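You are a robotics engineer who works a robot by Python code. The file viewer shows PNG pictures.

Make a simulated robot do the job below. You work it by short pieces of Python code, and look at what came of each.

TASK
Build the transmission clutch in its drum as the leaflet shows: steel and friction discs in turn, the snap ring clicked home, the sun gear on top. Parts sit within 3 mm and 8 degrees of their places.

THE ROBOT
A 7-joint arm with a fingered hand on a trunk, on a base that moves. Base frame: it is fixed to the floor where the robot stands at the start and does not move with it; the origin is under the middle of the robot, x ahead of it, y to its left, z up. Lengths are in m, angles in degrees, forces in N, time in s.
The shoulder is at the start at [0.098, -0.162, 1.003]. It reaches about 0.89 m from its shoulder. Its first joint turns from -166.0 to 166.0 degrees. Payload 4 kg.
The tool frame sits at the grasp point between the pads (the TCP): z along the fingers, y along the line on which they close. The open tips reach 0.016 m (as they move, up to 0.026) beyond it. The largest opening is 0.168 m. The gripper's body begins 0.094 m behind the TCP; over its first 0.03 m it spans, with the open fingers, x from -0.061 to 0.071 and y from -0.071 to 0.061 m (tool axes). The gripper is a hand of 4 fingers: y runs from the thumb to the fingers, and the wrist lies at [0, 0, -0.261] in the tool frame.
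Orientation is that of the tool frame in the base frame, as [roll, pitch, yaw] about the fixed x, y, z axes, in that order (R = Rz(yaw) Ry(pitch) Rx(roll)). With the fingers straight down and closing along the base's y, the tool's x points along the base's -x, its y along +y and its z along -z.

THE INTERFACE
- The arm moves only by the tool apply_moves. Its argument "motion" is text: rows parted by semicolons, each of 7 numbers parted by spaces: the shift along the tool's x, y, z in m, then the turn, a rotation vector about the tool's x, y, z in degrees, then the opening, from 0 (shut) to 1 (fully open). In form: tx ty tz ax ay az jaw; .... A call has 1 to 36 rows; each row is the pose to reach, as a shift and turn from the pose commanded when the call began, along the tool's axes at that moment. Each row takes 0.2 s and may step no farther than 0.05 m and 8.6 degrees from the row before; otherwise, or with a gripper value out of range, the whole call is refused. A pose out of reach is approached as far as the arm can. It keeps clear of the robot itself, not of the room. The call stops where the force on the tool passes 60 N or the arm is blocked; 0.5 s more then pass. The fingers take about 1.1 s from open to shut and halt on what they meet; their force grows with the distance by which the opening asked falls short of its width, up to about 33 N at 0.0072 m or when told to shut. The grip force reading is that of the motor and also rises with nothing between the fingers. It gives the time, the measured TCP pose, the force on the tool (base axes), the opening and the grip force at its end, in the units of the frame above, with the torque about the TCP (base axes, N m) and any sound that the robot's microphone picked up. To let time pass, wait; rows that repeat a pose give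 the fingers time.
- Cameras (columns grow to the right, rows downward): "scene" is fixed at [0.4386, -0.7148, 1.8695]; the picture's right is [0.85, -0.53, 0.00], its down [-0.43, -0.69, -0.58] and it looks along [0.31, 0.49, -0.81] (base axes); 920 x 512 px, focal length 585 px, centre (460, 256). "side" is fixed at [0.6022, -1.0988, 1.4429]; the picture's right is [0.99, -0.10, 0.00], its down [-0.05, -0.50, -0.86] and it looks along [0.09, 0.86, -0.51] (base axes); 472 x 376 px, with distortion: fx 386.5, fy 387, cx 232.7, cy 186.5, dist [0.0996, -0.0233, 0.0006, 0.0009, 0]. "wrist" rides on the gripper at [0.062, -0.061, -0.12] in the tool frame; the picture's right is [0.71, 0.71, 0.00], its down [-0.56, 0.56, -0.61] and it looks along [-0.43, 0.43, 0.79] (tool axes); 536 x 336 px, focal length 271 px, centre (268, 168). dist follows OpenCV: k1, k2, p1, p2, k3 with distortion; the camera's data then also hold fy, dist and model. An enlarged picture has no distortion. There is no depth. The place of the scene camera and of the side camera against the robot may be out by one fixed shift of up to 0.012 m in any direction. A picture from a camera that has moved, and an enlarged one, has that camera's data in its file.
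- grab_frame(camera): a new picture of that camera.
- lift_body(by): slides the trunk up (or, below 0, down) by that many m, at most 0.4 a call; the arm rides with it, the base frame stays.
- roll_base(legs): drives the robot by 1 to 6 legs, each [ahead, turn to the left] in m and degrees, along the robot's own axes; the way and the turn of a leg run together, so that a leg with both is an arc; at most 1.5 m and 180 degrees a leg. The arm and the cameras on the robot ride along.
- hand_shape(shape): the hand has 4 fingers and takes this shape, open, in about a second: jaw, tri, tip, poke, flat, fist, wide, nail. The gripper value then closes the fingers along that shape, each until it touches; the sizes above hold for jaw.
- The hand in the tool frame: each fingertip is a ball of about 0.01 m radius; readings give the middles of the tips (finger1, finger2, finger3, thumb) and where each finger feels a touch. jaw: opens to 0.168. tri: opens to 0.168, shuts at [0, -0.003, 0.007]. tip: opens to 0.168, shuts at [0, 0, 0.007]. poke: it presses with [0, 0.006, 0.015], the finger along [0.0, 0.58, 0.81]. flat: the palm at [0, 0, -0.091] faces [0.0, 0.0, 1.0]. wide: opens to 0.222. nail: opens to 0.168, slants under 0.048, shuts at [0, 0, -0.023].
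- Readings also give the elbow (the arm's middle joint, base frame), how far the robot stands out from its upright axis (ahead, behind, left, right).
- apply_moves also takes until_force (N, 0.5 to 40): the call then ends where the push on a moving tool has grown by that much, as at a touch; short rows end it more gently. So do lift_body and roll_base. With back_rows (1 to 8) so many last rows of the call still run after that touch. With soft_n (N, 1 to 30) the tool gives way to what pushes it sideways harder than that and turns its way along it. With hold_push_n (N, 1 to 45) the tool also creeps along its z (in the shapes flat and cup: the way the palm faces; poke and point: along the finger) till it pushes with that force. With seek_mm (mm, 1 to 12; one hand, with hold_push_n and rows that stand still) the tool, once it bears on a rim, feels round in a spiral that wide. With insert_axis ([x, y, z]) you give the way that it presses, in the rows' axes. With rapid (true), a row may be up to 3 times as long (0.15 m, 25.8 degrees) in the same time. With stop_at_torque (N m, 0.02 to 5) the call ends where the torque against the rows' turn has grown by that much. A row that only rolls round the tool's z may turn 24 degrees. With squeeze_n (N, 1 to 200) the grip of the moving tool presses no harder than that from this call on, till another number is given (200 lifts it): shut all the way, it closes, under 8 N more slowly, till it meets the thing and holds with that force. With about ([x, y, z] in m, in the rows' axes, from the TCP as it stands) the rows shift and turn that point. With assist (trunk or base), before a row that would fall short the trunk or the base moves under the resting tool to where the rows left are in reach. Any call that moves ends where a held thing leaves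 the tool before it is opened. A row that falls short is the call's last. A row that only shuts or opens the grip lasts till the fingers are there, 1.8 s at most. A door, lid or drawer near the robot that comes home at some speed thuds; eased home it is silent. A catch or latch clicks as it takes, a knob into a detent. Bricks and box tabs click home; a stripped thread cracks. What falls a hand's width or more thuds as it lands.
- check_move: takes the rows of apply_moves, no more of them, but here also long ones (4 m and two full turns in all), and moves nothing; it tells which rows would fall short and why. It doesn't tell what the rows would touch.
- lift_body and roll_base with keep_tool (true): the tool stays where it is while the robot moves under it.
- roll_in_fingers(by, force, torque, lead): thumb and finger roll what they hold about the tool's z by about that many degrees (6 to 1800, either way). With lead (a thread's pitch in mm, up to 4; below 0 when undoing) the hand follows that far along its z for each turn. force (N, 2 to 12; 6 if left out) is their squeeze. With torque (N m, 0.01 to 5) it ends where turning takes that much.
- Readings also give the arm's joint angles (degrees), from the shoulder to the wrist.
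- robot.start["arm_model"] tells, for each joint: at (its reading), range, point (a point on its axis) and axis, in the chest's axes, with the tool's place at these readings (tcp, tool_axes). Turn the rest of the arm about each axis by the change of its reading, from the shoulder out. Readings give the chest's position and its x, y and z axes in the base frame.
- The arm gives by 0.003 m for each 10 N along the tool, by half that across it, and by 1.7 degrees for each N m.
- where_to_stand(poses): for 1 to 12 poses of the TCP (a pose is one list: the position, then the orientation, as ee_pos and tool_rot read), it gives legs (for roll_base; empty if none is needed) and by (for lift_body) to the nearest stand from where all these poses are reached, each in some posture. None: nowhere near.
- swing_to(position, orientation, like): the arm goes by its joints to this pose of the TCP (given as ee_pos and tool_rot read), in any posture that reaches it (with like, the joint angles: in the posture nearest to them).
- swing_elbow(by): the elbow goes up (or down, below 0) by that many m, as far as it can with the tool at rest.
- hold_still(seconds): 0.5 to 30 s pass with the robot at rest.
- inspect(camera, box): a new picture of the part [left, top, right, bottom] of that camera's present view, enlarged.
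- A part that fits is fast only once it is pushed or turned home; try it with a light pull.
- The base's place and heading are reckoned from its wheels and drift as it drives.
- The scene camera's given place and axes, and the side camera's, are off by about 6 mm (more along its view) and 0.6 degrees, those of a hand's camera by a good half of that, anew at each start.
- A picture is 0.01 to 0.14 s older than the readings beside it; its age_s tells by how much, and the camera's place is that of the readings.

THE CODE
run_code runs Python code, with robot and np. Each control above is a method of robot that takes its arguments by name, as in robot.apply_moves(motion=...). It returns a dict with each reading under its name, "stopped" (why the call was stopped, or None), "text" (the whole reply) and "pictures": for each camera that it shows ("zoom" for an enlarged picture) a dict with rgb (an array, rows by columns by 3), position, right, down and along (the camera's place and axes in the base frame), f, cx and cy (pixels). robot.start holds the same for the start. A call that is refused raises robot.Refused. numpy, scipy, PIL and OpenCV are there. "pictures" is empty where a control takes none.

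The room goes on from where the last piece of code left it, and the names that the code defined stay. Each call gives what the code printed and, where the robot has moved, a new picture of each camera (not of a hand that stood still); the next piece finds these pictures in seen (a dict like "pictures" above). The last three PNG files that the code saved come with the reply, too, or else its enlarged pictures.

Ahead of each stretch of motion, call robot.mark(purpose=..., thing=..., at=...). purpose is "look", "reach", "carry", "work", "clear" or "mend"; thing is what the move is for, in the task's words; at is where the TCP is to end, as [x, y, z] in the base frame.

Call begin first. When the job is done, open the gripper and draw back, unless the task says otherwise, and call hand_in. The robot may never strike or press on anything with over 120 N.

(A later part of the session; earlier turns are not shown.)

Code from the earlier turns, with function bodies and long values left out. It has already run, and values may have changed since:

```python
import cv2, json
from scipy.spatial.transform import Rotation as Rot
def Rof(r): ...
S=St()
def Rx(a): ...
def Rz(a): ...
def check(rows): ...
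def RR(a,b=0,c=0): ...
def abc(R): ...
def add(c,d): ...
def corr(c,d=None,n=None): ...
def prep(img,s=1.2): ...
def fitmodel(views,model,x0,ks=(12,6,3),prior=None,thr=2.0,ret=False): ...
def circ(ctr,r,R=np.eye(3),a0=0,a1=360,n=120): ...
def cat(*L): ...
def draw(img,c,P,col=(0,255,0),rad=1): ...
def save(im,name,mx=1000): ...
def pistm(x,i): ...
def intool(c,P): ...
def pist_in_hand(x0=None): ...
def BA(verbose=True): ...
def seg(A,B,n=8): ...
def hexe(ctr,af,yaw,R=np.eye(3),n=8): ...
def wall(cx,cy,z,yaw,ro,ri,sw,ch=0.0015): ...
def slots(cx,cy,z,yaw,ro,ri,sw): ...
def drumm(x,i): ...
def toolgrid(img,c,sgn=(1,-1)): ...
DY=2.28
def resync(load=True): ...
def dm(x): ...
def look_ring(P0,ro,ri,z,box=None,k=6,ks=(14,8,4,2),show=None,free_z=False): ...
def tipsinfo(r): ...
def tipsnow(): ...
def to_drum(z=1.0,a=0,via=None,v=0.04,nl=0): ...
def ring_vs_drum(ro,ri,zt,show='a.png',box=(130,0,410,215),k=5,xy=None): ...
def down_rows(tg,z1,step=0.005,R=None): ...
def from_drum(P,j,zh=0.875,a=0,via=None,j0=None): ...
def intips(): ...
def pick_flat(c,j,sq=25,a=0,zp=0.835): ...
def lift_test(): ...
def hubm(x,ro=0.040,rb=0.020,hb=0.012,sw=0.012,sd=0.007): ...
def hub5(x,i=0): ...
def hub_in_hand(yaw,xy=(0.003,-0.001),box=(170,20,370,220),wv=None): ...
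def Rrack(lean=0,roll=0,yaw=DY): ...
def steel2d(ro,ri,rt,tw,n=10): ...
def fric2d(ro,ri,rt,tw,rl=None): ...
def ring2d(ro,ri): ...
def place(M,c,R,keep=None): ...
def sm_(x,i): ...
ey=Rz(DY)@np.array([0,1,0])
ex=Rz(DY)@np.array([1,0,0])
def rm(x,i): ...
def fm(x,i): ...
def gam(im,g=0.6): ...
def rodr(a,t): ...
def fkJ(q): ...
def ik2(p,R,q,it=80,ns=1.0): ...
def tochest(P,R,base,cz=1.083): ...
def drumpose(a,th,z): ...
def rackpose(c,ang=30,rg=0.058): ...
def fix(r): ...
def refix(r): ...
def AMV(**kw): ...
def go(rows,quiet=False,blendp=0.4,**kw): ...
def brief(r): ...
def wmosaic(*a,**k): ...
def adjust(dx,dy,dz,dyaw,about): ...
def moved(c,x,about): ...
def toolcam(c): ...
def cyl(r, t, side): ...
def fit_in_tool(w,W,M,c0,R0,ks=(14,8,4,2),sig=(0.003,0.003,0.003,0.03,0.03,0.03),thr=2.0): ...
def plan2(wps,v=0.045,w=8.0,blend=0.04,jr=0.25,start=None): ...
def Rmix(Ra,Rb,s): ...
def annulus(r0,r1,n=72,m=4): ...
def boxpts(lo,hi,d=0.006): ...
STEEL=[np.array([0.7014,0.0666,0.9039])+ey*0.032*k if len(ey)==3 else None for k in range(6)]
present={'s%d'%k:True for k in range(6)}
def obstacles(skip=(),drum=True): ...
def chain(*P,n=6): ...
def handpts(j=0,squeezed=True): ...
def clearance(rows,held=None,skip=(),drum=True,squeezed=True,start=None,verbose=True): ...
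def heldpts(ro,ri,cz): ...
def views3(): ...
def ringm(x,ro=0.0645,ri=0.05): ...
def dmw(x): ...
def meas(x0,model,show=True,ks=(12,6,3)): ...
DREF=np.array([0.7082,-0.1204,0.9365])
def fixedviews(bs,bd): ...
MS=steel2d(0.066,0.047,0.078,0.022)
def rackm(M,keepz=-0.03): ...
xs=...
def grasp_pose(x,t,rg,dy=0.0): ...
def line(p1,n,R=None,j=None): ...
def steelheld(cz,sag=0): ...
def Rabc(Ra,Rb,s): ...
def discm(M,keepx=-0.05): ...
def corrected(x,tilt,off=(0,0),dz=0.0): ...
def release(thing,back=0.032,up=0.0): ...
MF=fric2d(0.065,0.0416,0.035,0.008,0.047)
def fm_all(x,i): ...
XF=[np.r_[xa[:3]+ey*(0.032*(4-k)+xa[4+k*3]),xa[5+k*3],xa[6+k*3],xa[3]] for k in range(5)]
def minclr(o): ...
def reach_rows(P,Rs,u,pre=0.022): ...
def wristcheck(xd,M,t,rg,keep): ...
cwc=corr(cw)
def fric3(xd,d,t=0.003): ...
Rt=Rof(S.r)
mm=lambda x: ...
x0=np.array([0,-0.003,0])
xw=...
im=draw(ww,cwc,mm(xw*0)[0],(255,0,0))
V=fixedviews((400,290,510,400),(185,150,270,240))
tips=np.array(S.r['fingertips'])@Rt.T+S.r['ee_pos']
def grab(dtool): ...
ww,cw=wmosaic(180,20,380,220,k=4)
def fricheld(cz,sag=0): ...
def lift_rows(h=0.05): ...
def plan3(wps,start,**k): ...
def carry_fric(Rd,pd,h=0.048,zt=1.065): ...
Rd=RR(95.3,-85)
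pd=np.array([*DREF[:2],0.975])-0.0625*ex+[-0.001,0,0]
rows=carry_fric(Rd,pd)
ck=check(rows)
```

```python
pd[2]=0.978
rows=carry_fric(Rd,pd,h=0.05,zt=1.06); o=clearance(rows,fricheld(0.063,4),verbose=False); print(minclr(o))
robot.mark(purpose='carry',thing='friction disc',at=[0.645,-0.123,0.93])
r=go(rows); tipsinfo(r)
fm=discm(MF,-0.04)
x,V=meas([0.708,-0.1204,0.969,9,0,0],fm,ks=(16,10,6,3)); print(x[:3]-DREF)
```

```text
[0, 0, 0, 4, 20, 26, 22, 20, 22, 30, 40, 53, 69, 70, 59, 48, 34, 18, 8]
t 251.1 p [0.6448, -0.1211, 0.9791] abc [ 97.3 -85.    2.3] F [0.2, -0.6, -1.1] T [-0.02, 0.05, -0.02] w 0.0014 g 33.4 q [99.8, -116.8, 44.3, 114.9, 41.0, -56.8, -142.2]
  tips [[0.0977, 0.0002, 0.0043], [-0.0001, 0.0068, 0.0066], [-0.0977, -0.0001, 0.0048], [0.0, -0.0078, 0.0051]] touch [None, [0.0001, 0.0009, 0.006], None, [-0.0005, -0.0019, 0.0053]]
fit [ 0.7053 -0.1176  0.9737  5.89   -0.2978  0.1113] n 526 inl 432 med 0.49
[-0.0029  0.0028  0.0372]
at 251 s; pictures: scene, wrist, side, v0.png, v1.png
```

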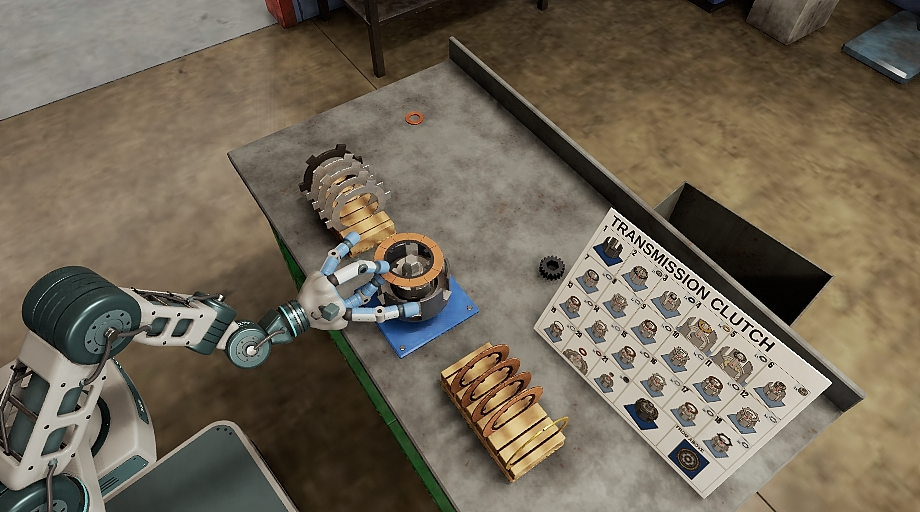

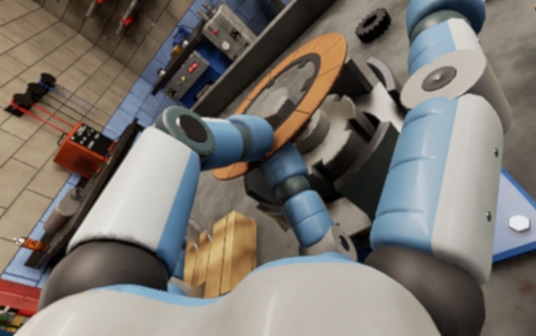

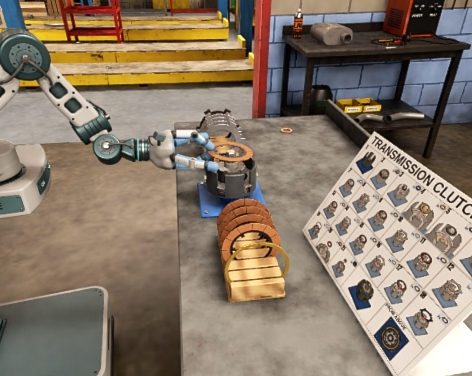

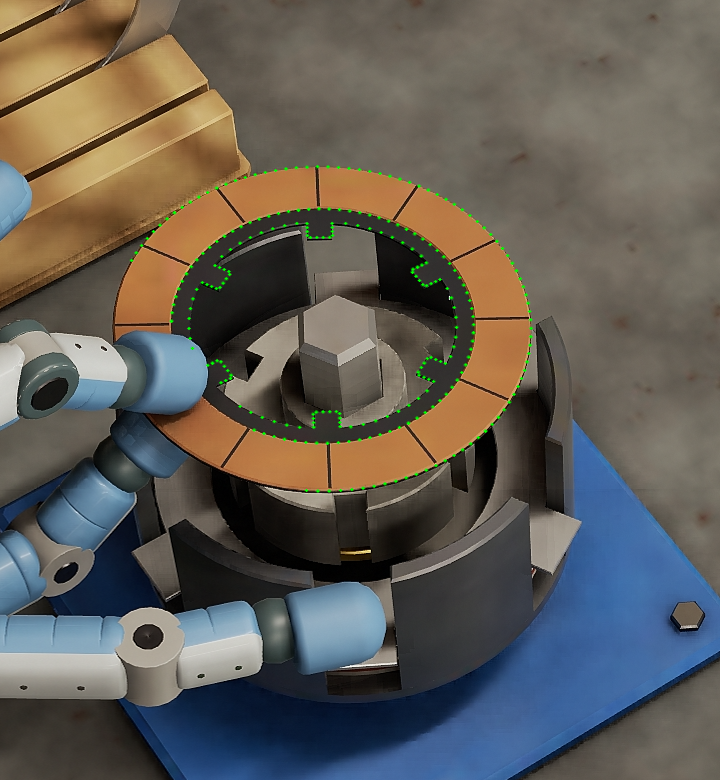

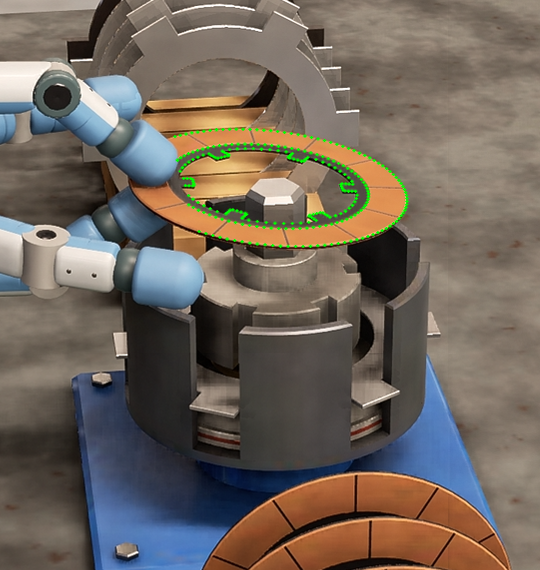

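```python
p1,R1,pn=corrected(x,9,(0.0003,0.0002),0.951-x[2]); R1=Rz(0.2)@R1; print(S.p,p1,pn)
mid=p1.copy(); mid[2]=S.p[2]-0.005
r=go([(mid,Rmix(S.R,R1,0.7),0)]+[(mid+(p1-mid)*k/3,R1,0) for k in (1,2,3)],until_force=4); print(r['stopped'])
x,V=meas([0.708,-0.1204,0.951,9,0,0],fm,ks=(8,5,3)); print(x[:3]-DREF)
```

```text
[ 0.6448 -0.1221  0.9786] [ 0.6484 -0.1246  0.9591] [ 0.6484 -0.1236  0.9596]
t 252.6 p [0.6476, -0.1243, 0.958] abc [ 91.9 -82.1  -3.6] F [-0.4, 0.9, -1.0] T [0.02, 0.09, -0.02] w 0.0014 g 32.7 q [96.2, -112.0, 44.6, 116.7, 37.5, -57.1, -143.8]
None
fit [ 0.708  -0.1204  0.9492  8.9499  0.2836  0.845 ] n 525 inl 437 med 0.51
[-0.0002 -0.      0.0127]
at 253 s; pictures: scene, wrist, side, v0.png, v1.png
```

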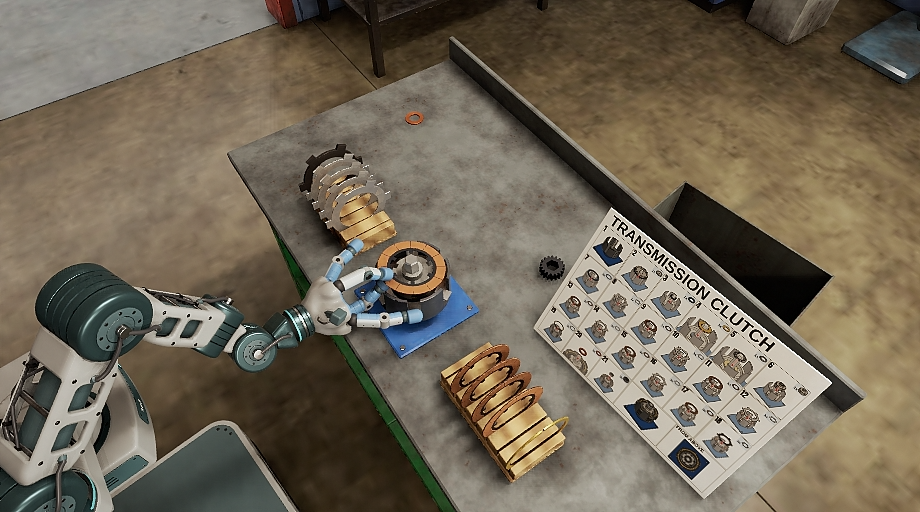

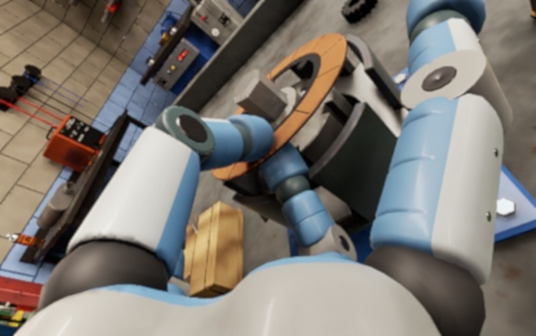

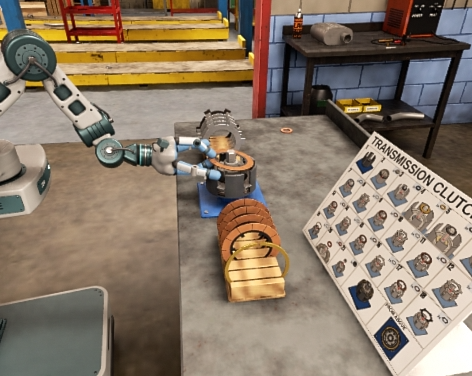

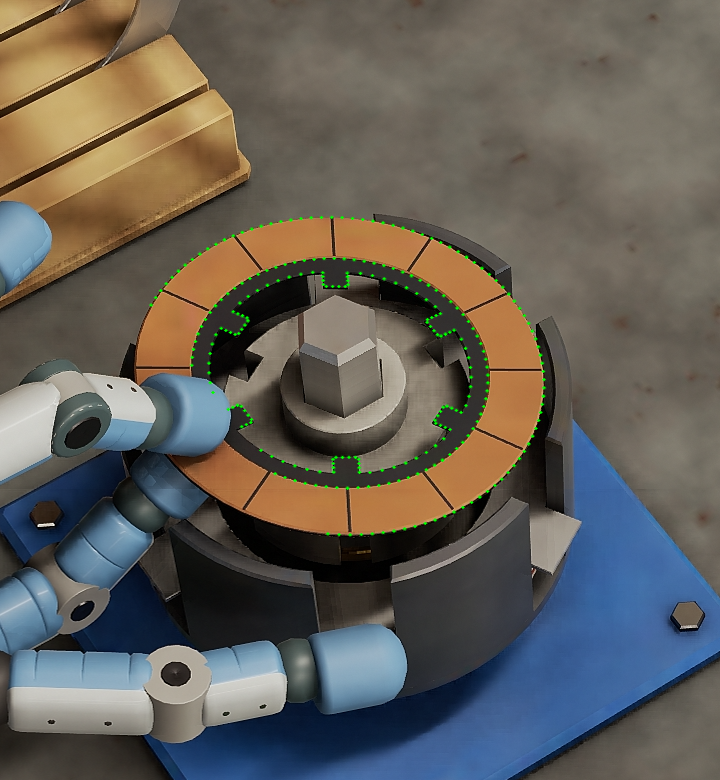

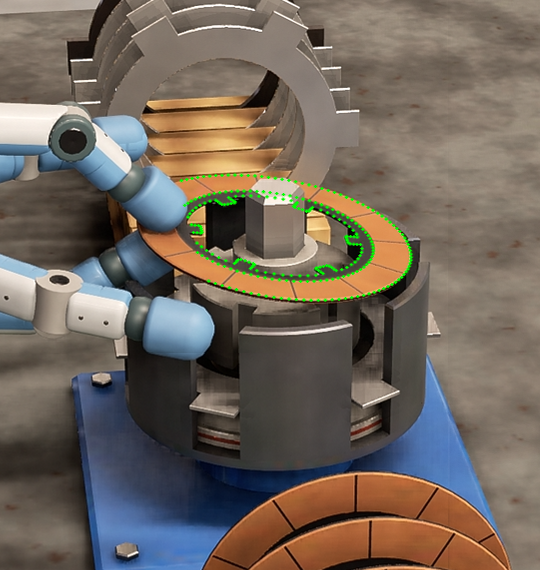

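```python
p1,R1,pn=corrected(x,9,(0.0001,0.0),0); R1=Rz(0.4)@R1
r=go(down_rows(p1[:2]+[0,-0.0004],0.924,0.005,R=R1),until_force=3.5); tipsinfo(r); print(r['stopped'])
x,V=meas([0.708,-0.1204,r['ee_pos'][2]-0.009,9,0,0],fm,ks=(8,5,3)); print(x[:3]-DREF)
```

```text
t 254.6 p [0.649, -0.1261, 0.9298] abc [ 95.7 -81.9   0.7] F [-1.3, -0.2, 0.2] T [-0.02, 0.1, 0.01] w 0.0014 g 33.3 q [98.0, -114.5, 51.3, 112.4, 41.7, -58.1, -139.9]
  extra {'stopped in row 7': "the force on the tool changed by as much as was asked; the commanded pose now lies on the row's line, as far along as the tool got"}
  tips [[0.0977, 0.0002, 0.0043], [-0.0001, 0.0051, 0.0047], [-0.0977, -0.0001, 0.0048], [0.0, -0.0078, 0.0051]] touch [None, [0.0001, -0.0001, 0.0056], None, [0.0006, -0.0015, 0.005]]
stopped in row 7: the force on the tool changed by as much as was asked; the commanded pose now lies on the row's line, as far along as the tool got
fit [ 0.7085 -0.1214  0.922   9.9159 -0.413   0.7543] n 400 inl 293 med 0.76
[ 0.0003 -0.001  -0.0145]
at 255 s; pictures: scene, wrist, side, v0.png, v1.png
```

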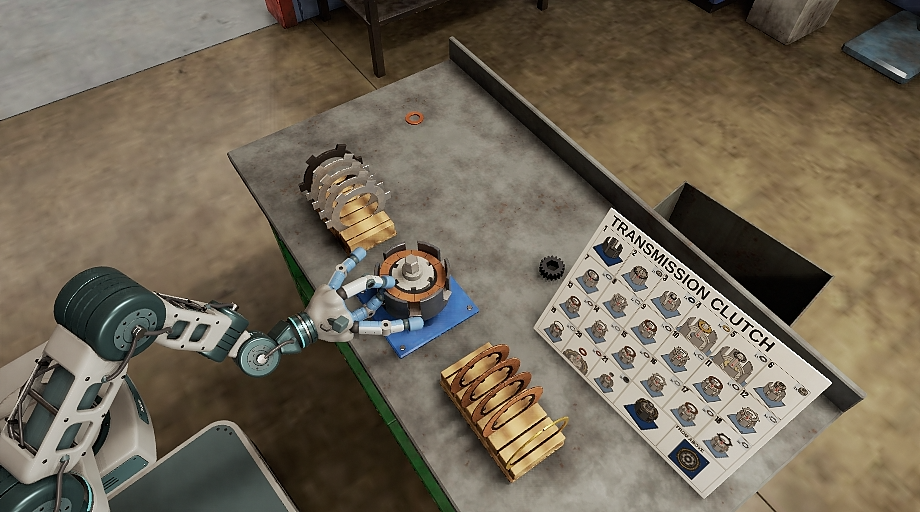

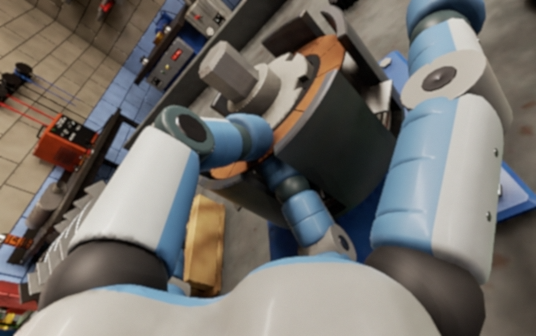

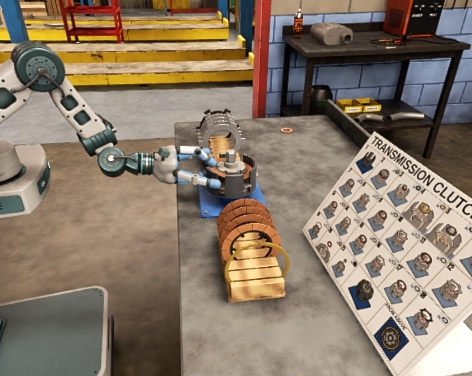

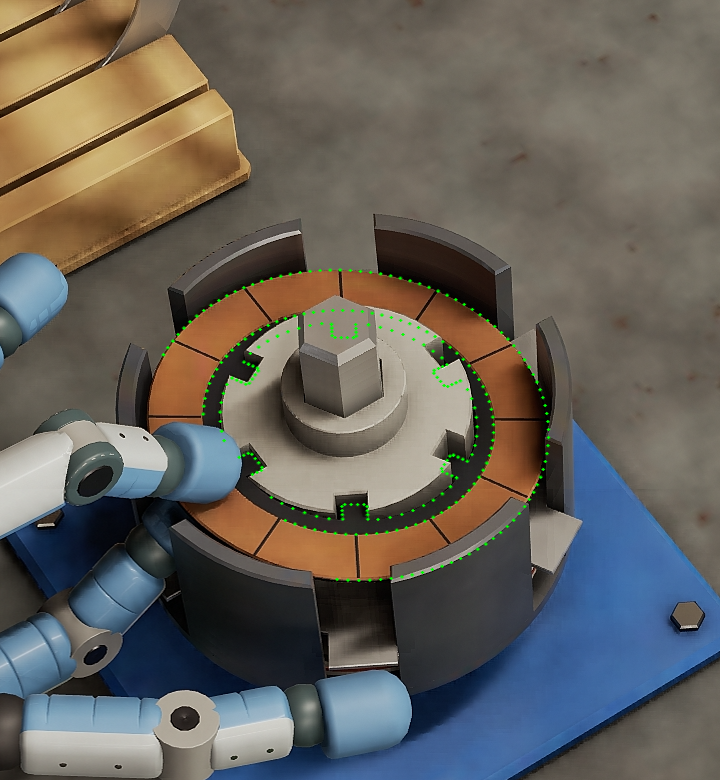

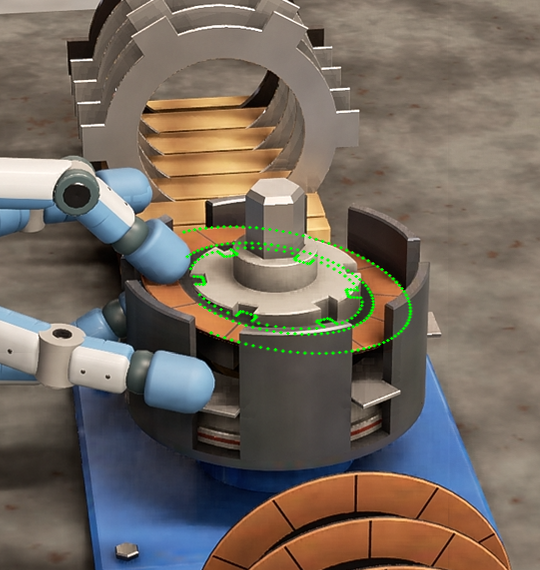

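```python
def release(thing,back=0.032,up=0.0):
    p=S.p.copy(); R=S.R.copy()
    robot.mark(purpose='clear',thing=thing,at=list(p-back*ex+[0,0,up+0.004]))
    rows=[(p-0.001*ex+[0,0,up],R,0.05)]+[(p-d*ex+[0,0,up+h],R,0.05) for d,h in ((0.005,0),(0.012,0),(0.024,0.001),(back,0.004))]
    r=go(rows); tipsinfo(r); print(r['stopped']); return r
r=release('friction disc',0.046,0.004)
fm2=discm(MF,-0.1)
x,V=meas([0.708,-0.1204,0.8995,0,0,0],fm2,ks=(8,4,3)); print(x[:3]-DREF)
save(V[0][0],'v2.png')
```

```text
t 256.1 p [0.603, -0.127, 0.9377] abc [ 95.7 -81.9   0.7] F [-0.4, -0.2, -0.6] T [0.01, 0.01, -0.01] w 0.0088 g 0.0 q [107.9, -126.2, 49.2, 117.5, 47.5, -59.0, -133.6]
  tips [[0.1177, -0.0001, -0.0065], [0.0002, 0.0129, 0.0064], [-0.1167, 0.0001, -0.0067], [0.0002, -0.0129, 0.0062]] touch None
None
fit [ 0.7082 -0.1195  0.8975 -2.8679 -0.5077 -1.1223] n 232 inl 125 med 1.37
[-0.      0.0009 -0.039 ]
at 256 s; pictures: scene, wrist, side, v0.png, v1.png, v2.png
```

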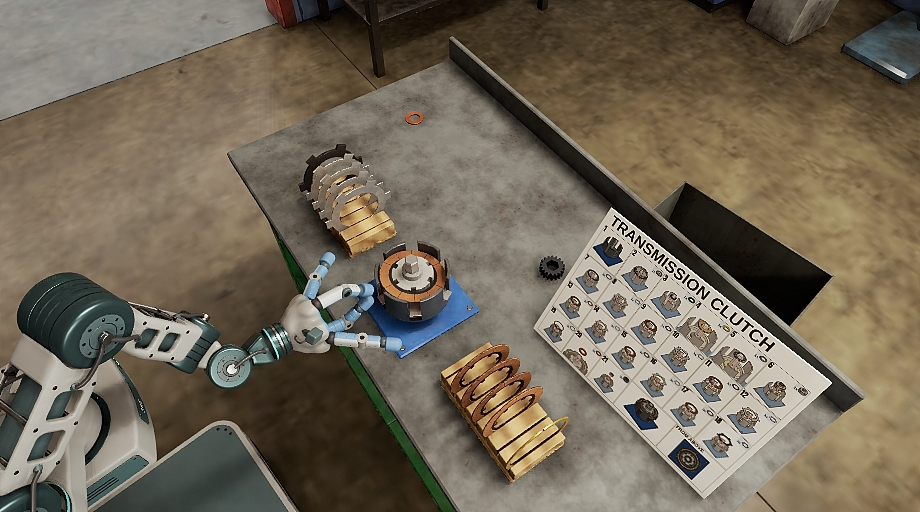

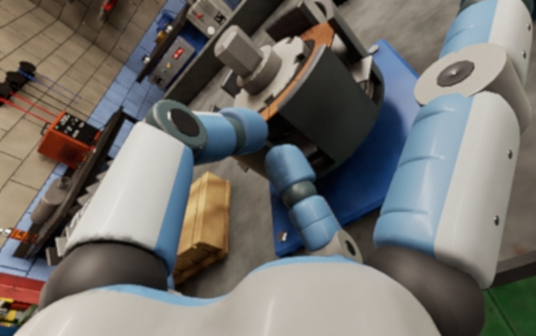

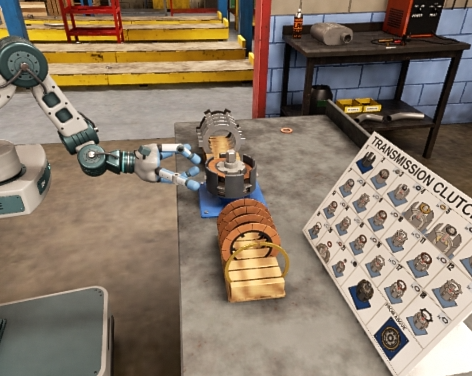

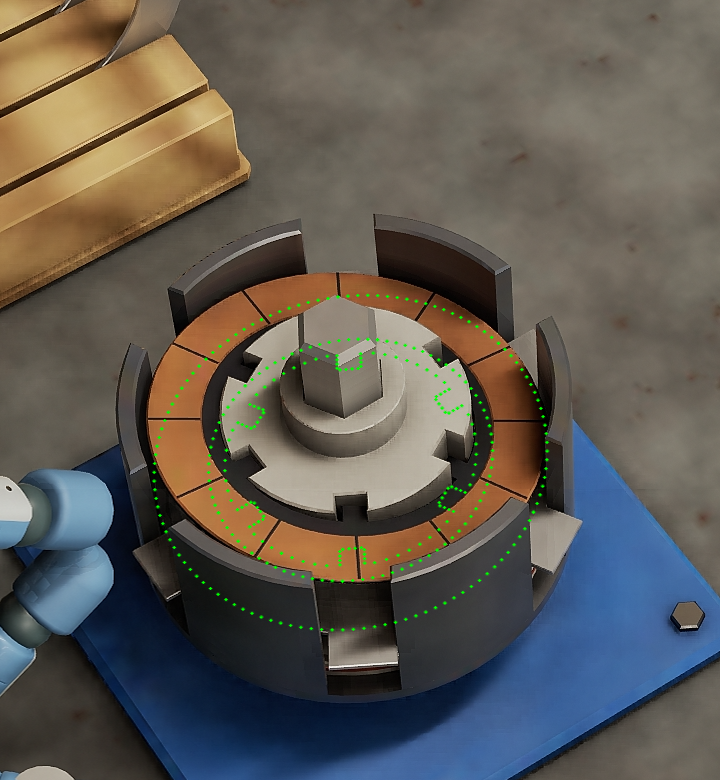

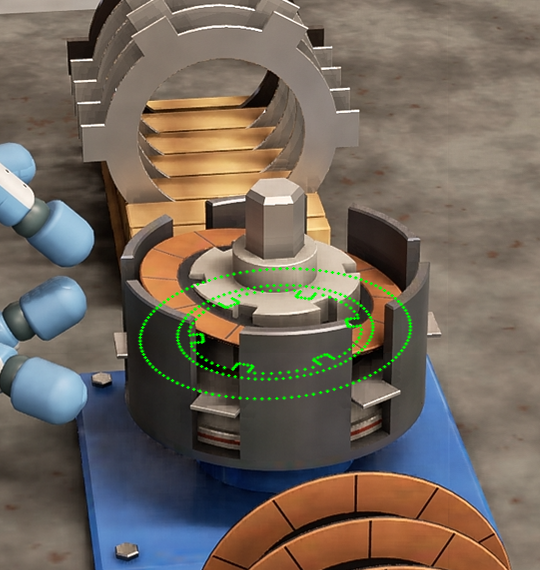

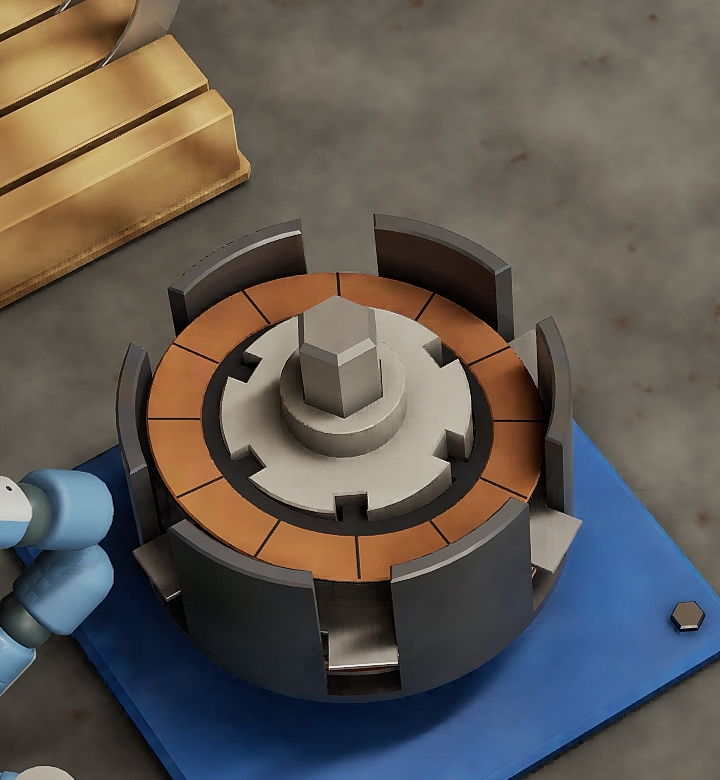

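```python
x,V=meas([0.708,-0.121,0.921,11,0,1],fm2,ks=(8,4,3)); print(x[:3]-DREF)
xj=x.copy()
h0=np.array([0.7082,-0.1204,0.9426,2.55])
hm=lambda y:hubm(y,hb=0.014,sw=0.0106)
xh=fitmodel([(prep(w),c) for w,c in V],lambda y,i:hm(y),h0,ks=(6,4,3)); print(xh[:3]-DREF)
w,c=V[0]; im=draw(draw(w,c,hm(xh)[0],(255,0,0)),c,fm2(x)[0]); save(cv2.resize(im[250:600,130:570],None,fx=2.2,fy=2.2,interpolation=cv2.INTER_CUBIC),'v0.png')
ww,cw=wmosaic(190,10,370,190,k=5); save(ww,'v2.png')
```

```text
fit [ 0.7083 -0.1211  0.9208 10.3336 -0.459   0.824 ] n 498 inl 376 med 0.58
[ 0.0001 -0.0007 -0.0157]
fit [ 0.7082 -0.1205  0.9427  3.0173] n 352 inl 310 med 0.51
[-0.     -0.0001  0.0062]
at 256 s; pictures: v1.png, v0.png, v2.png
```

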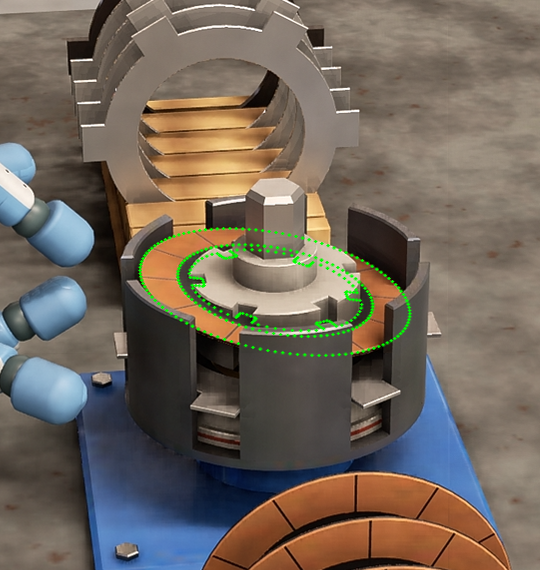

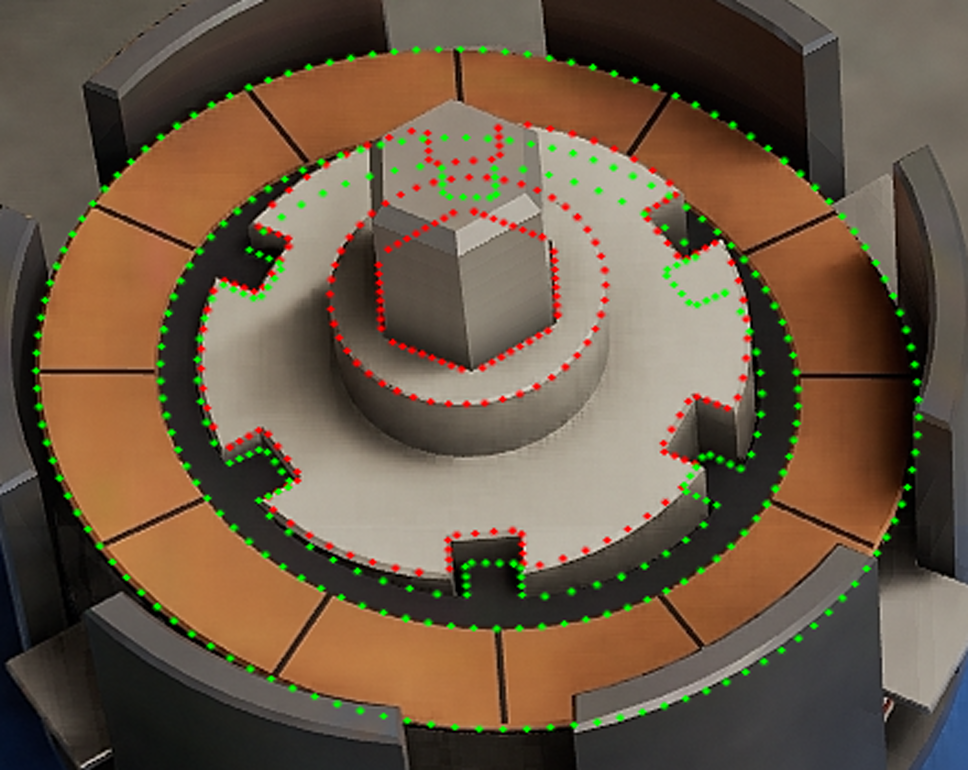

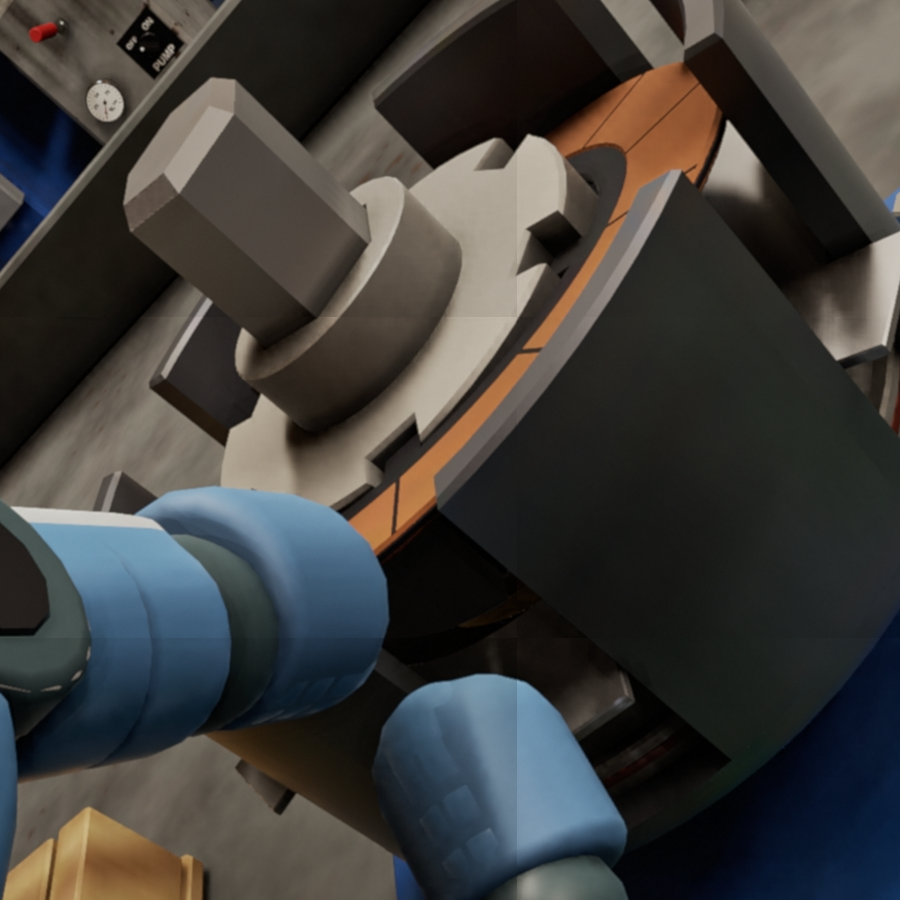

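```python
Rp=RR(90+DY,-(90-48))
pp=np.array([*DREF[:2],0.963])-0.0535*ex
robot.mark(purpose='mend',thing='friction disc',at=list(pp-[0,0,0.018]))
rows=plan2([(S.p+[0.016,0.002,0.028],Rmix(S.R,Rp,0.5),0.05),(pp+[-0.008,0,0.005],Rmix(S.R,Rp,0.92),0.05),(pp,Rp,0.05)],blend=0.03)
o=clearance(rows,squeezed=False); ck=check(rows); print(ck)
if ck.startswith('every'):
    r=go(rows)
    r=go(down_rows(S.p[:2]+(pp[:2]-np.array(r['ee_pos'][:2]))*0.6,S.p[2]-0.017,0.004),until_force=5); tipsinfo(r); print(r['stopped'])
    V=fixedviews((355,205,475,335),(185,120,275,215)); save(V[0][0],'v0.png'); save(V[1][0],'v1.png')
```

```text
0 [ 0.606 -0.126  0.943] pinch:15(drum)
1 [ 0.612 -0.125  0.955] pinch:11(drum)
2 [ 0.62  -0.124  0.964] pinch:10(drum)
3 [ 0.632 -0.123  0.967] pinch:6(drum)
4 [ 0.646 -0.123  0.967] pinch:5(drum)
5 [ 0.655 -0.123  0.963] pinch:4(drum)
every row is in reach
fingertips at the last pose, as now bent (base frame): [[0.654, -0.241, 0.969], [0.648, -0.123, 0.95], [0.645, -0.006, 0.969], [0.668, -0.123, 0.968]]
t 257.9 p [0.6537, -0.1236, 0.9642] abc [ 92.4 -42.    0.1] F [-0.5, -0.2, 0.4] T [0.03, 0.01, 0.0] w 0.009 g 0.1 q [71.6, -81.3, 17.8, 113.1, 11.4, 8.3, -169.2]
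t 259.2 p [0.654, -0.1228, 0.9464] abc [ 92.4 -42.2   0.3] F [-0.1, 0.0, 1.0] T [0.0, -0.04, 0.01] w 0.009 g 0.1 q [71.5, -81.4, 19.8, 114.1, 11.5, 5.1, -168.4]
  tips [[0.1238, 0.0005, -0.0123], [0.0002, 0.0129, 0.0064], [-0.1237, 0.0001, -0.0127], [0.0, -0.0143, 0.0062]] touch None
None
at 259 s; pictures: scene, wrist, side, v0.png, v1.png
```

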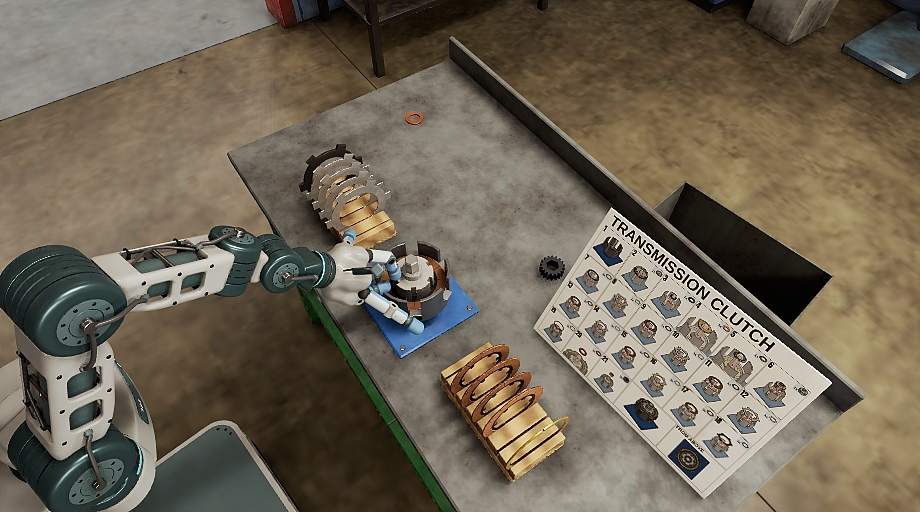

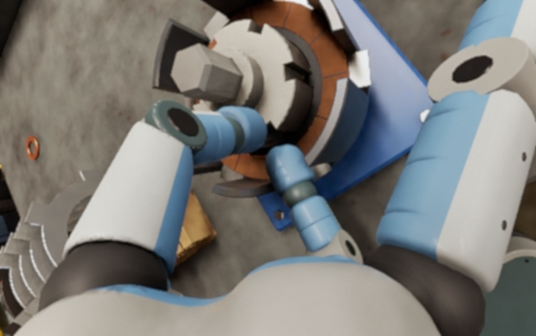

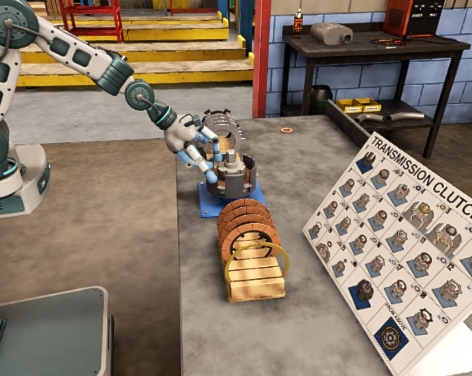

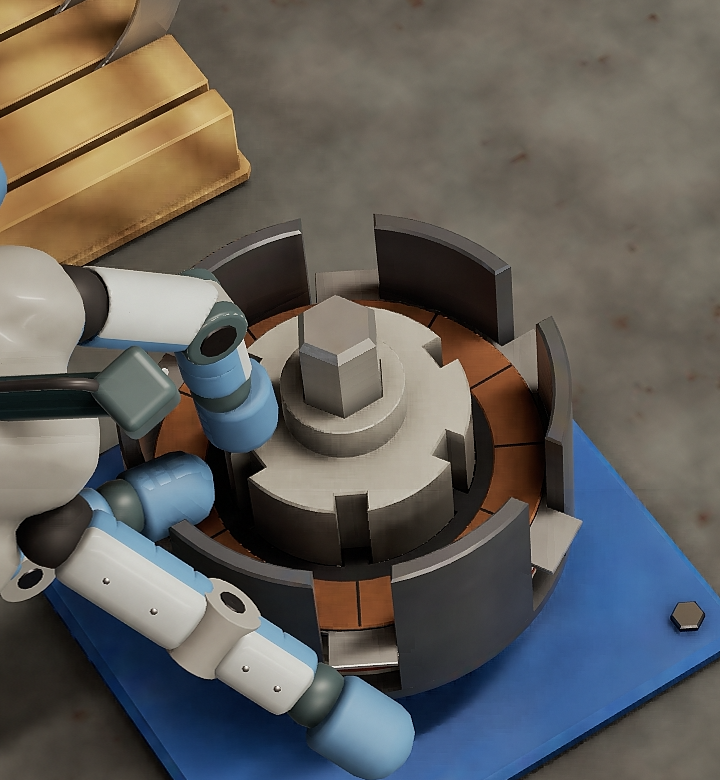

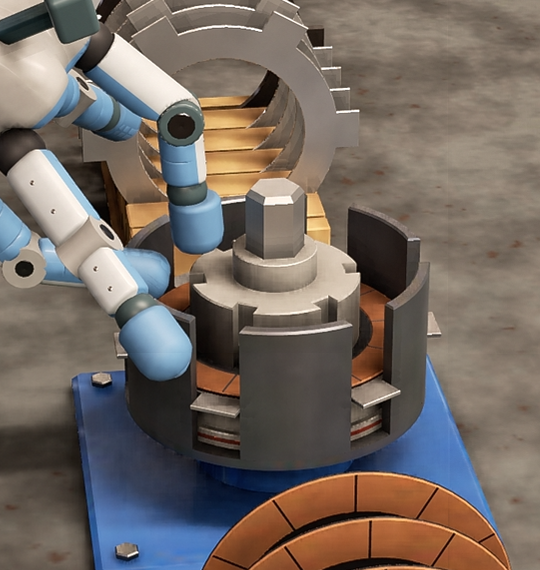

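```python
x=fitmodel([(prep(w),c) for w,c in V],lambda x,i:discm(MF,-0.02)(x),[0.7082,-0.1204,0.8995,0,0,0.5],ks=(6,4,3)); print(x[:3]-DREF)
save(draw(V[0][0],V[0][1],discm(MF,-0.02)(x)[0]),'v2.png')
def fit_steel(k,M=None,show=True):
    V=fixedviews((290,130,410,260),(185,100,270,185))
    x0=xs.copy(); x0[:3]+=ey*0.032*k; x0[3:5]=[0.7,0]
    m=rackm(MS if M is None else M)
    x=fitmodel([(prep(w),c) for w,c in V],lambda x,i:m(x),x0,ks=(8,5,3),prior=lambda x:(x-x0)/np.array([.002,.002,.001,2,2,.5]))
    if show:
        for i,(w,c) in enumerate(V): save(draw(w,c,m(x)[0]),'v%d.png'%i)
    return x
x1=fit_steel(1)
```

```text
fit [ 0.7074 -0.1218  0.9009  2.0569  0.0777  0.3868] n 206 inl 145 med 0.86
[-0.0008 -0.0014 -0.0356]
fit [ 0.699   0.0986  0.9037  1.3631 -0.0096 -0.0568] n 264 inl 240 med 0.54
at 259 s; pictures: v2.png, v0.png, v1.png
```

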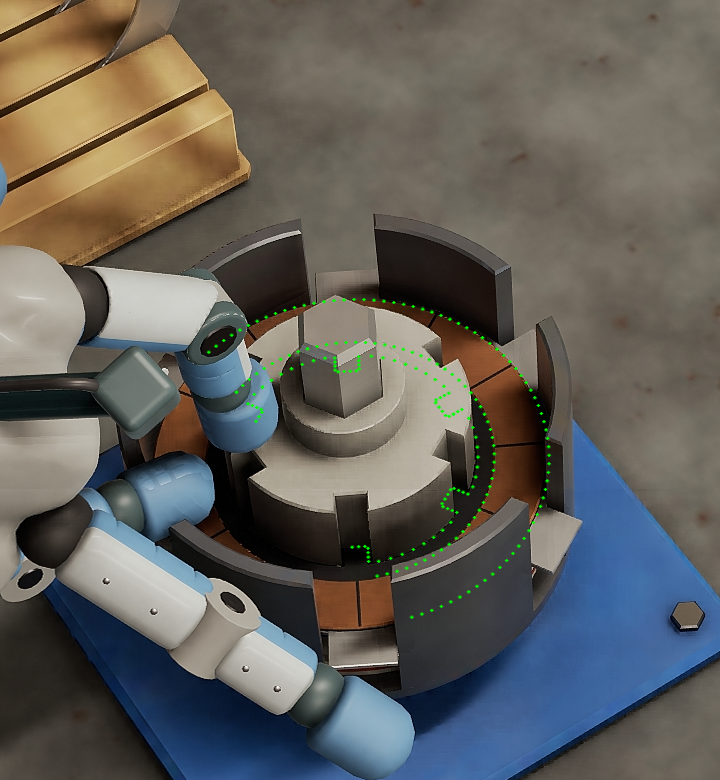

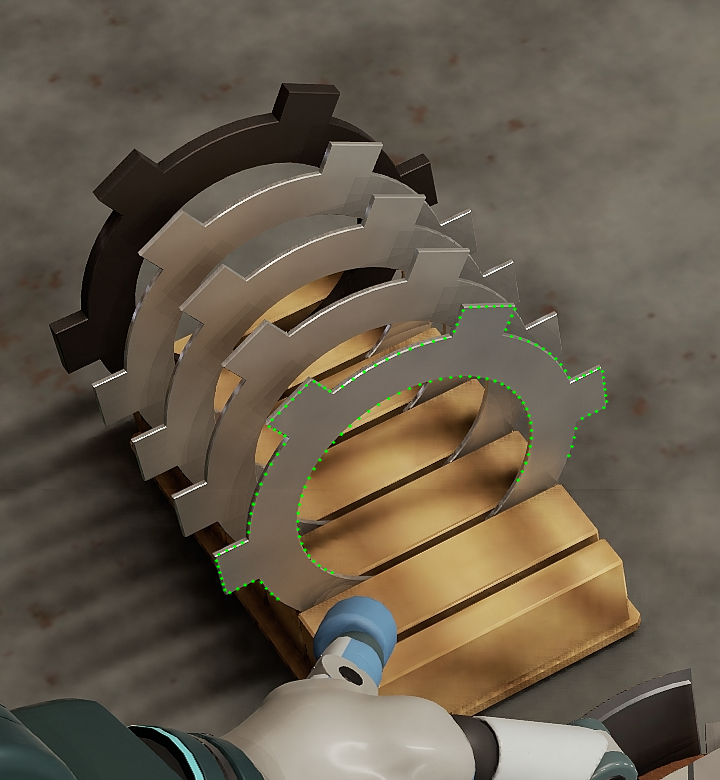

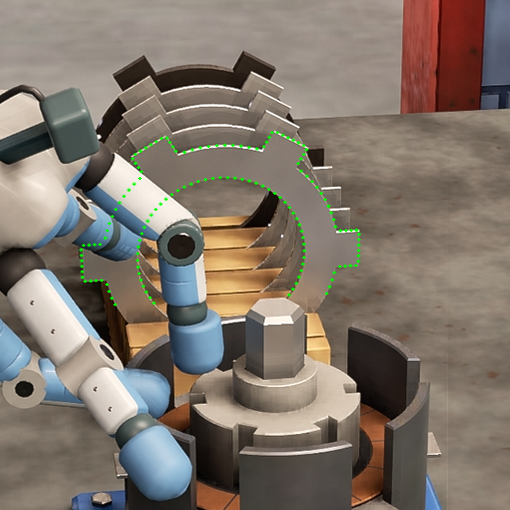

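```python
for k in range(6): STEEL[k]=xs[:3]+ey*(0.032*k+0.001)
def reach_from_press(P,Rs,u,pre=0.022):
    p=S.p.copy(); R=S.R.copy(); e=P+0.046*u
    return plan2([(p+[-0.004,0,0.03],R,0.05),(p+(e-p)*[0.5,0.35,0.85],Rmix(R,Rs,0.35),0.05),(p+(e-p)*[0.9,0.8,1]+[0,0,0.008],Rmix(R,Rs,0.82),0.05),(e,Rs,0.05),(P+pre*u,Rs,0.05)])
P,Rs,u=grasp_pose(x1,0.002,0.0755,0.0); print(P,abc(Rs))
rows=reach_from_press(P,Rs,u); o=clearance(rows,squeezed=False); ck=check(rows); print(ck)
if ck.startswith('every') and min(minclr(o)[3:])>5:
    robot.mark(purpose='reach',thing='steel disc',at=list(P))
    r=go(rows); tipsinfo(r)
    d=wristcheck(x1,MS,0.002,0.0755,lambda P:(P[:,1]>-0.03)&(P[:,0]<-0.02))
    x,V=meas([0.7082,-0.1204,0.8995,0,0,0.5],fm2,ks=(6,4,3)); print(x[:3]-DREF)
```

```text
[0.6613 0.0966 0.9691] [  2.2232   1.3631 -29.9904]
0 [ 0.653 -0.121  0.962] pinch:-5(drum)
1 [ 0.65  -0.109  0.98 ] pinch:10(drum)
2 [ 0.649 -0.09   0.986] pinch:22(drum)
3 [ 0.648 -0.071  0.992] pinch:29(drum)
4 [ 0.647 -0.053  0.998] pinch:39(drum)
5 [ 0.646 -0.034  1.002] 
6 [ 0.645 -0.017  1.005] 
7 [0.643 0.001 1.008] 
8 [0.642 0.019 1.011] 
9 [0.641 0.037 1.014] 
10 [0.64  0.056 1.015] 
11 [0.639 0.076 1.012] pinch:31(s1)
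12 [0.643 0.092 1.001] pinch:20(s1)
13 [0.65  0.096 0.988] pinch:8(s1)
every row is in reach
fingertips at the last pose, as now bent (base frame): [[0.537, 0.092, 0.937], [0.653, 0.109, 0.984], [0.752, 0.098, 1.061], [0.654, 0.082, 0.983]]
t 262.5 p [0.6483, 0.0961, 0.9875] abc [  2.4   1.5 -29.8] F [0.6, 1.0, 0.2] T [-0.02, -0.01, -0.04] w 0.009 g 0.0 q [47.9, -82.5, 27.8, 86.3, 23.8, 39.3, -67.6]
  tips [[0.1238, 0.0005, -0.0123], [0.0002, 0.0129, 0.0064], [-0.1237, 0.0001, -0.0127], [0.0, -0.0143, 0.0062]] touch None
fit [ 0.7027  0.098   0.9008 -0.1229 -0.1878 -0.4903] n 61 inl 55 med 0.47
in tool [array([-0.0022, -0.0006,  0.0224]), array([-0.0041,  0.0006,  0.0269])]
fit [ 0.7074 -0.1209  0.8988  0.2657 -0.0844  2.8004] n 329 inl 234 med 0.85
[-0.0008 -0.0005 -0.0377]
at 263 s; pictures: scene, wrist, side, v2.png, v0.png, v1.png
```

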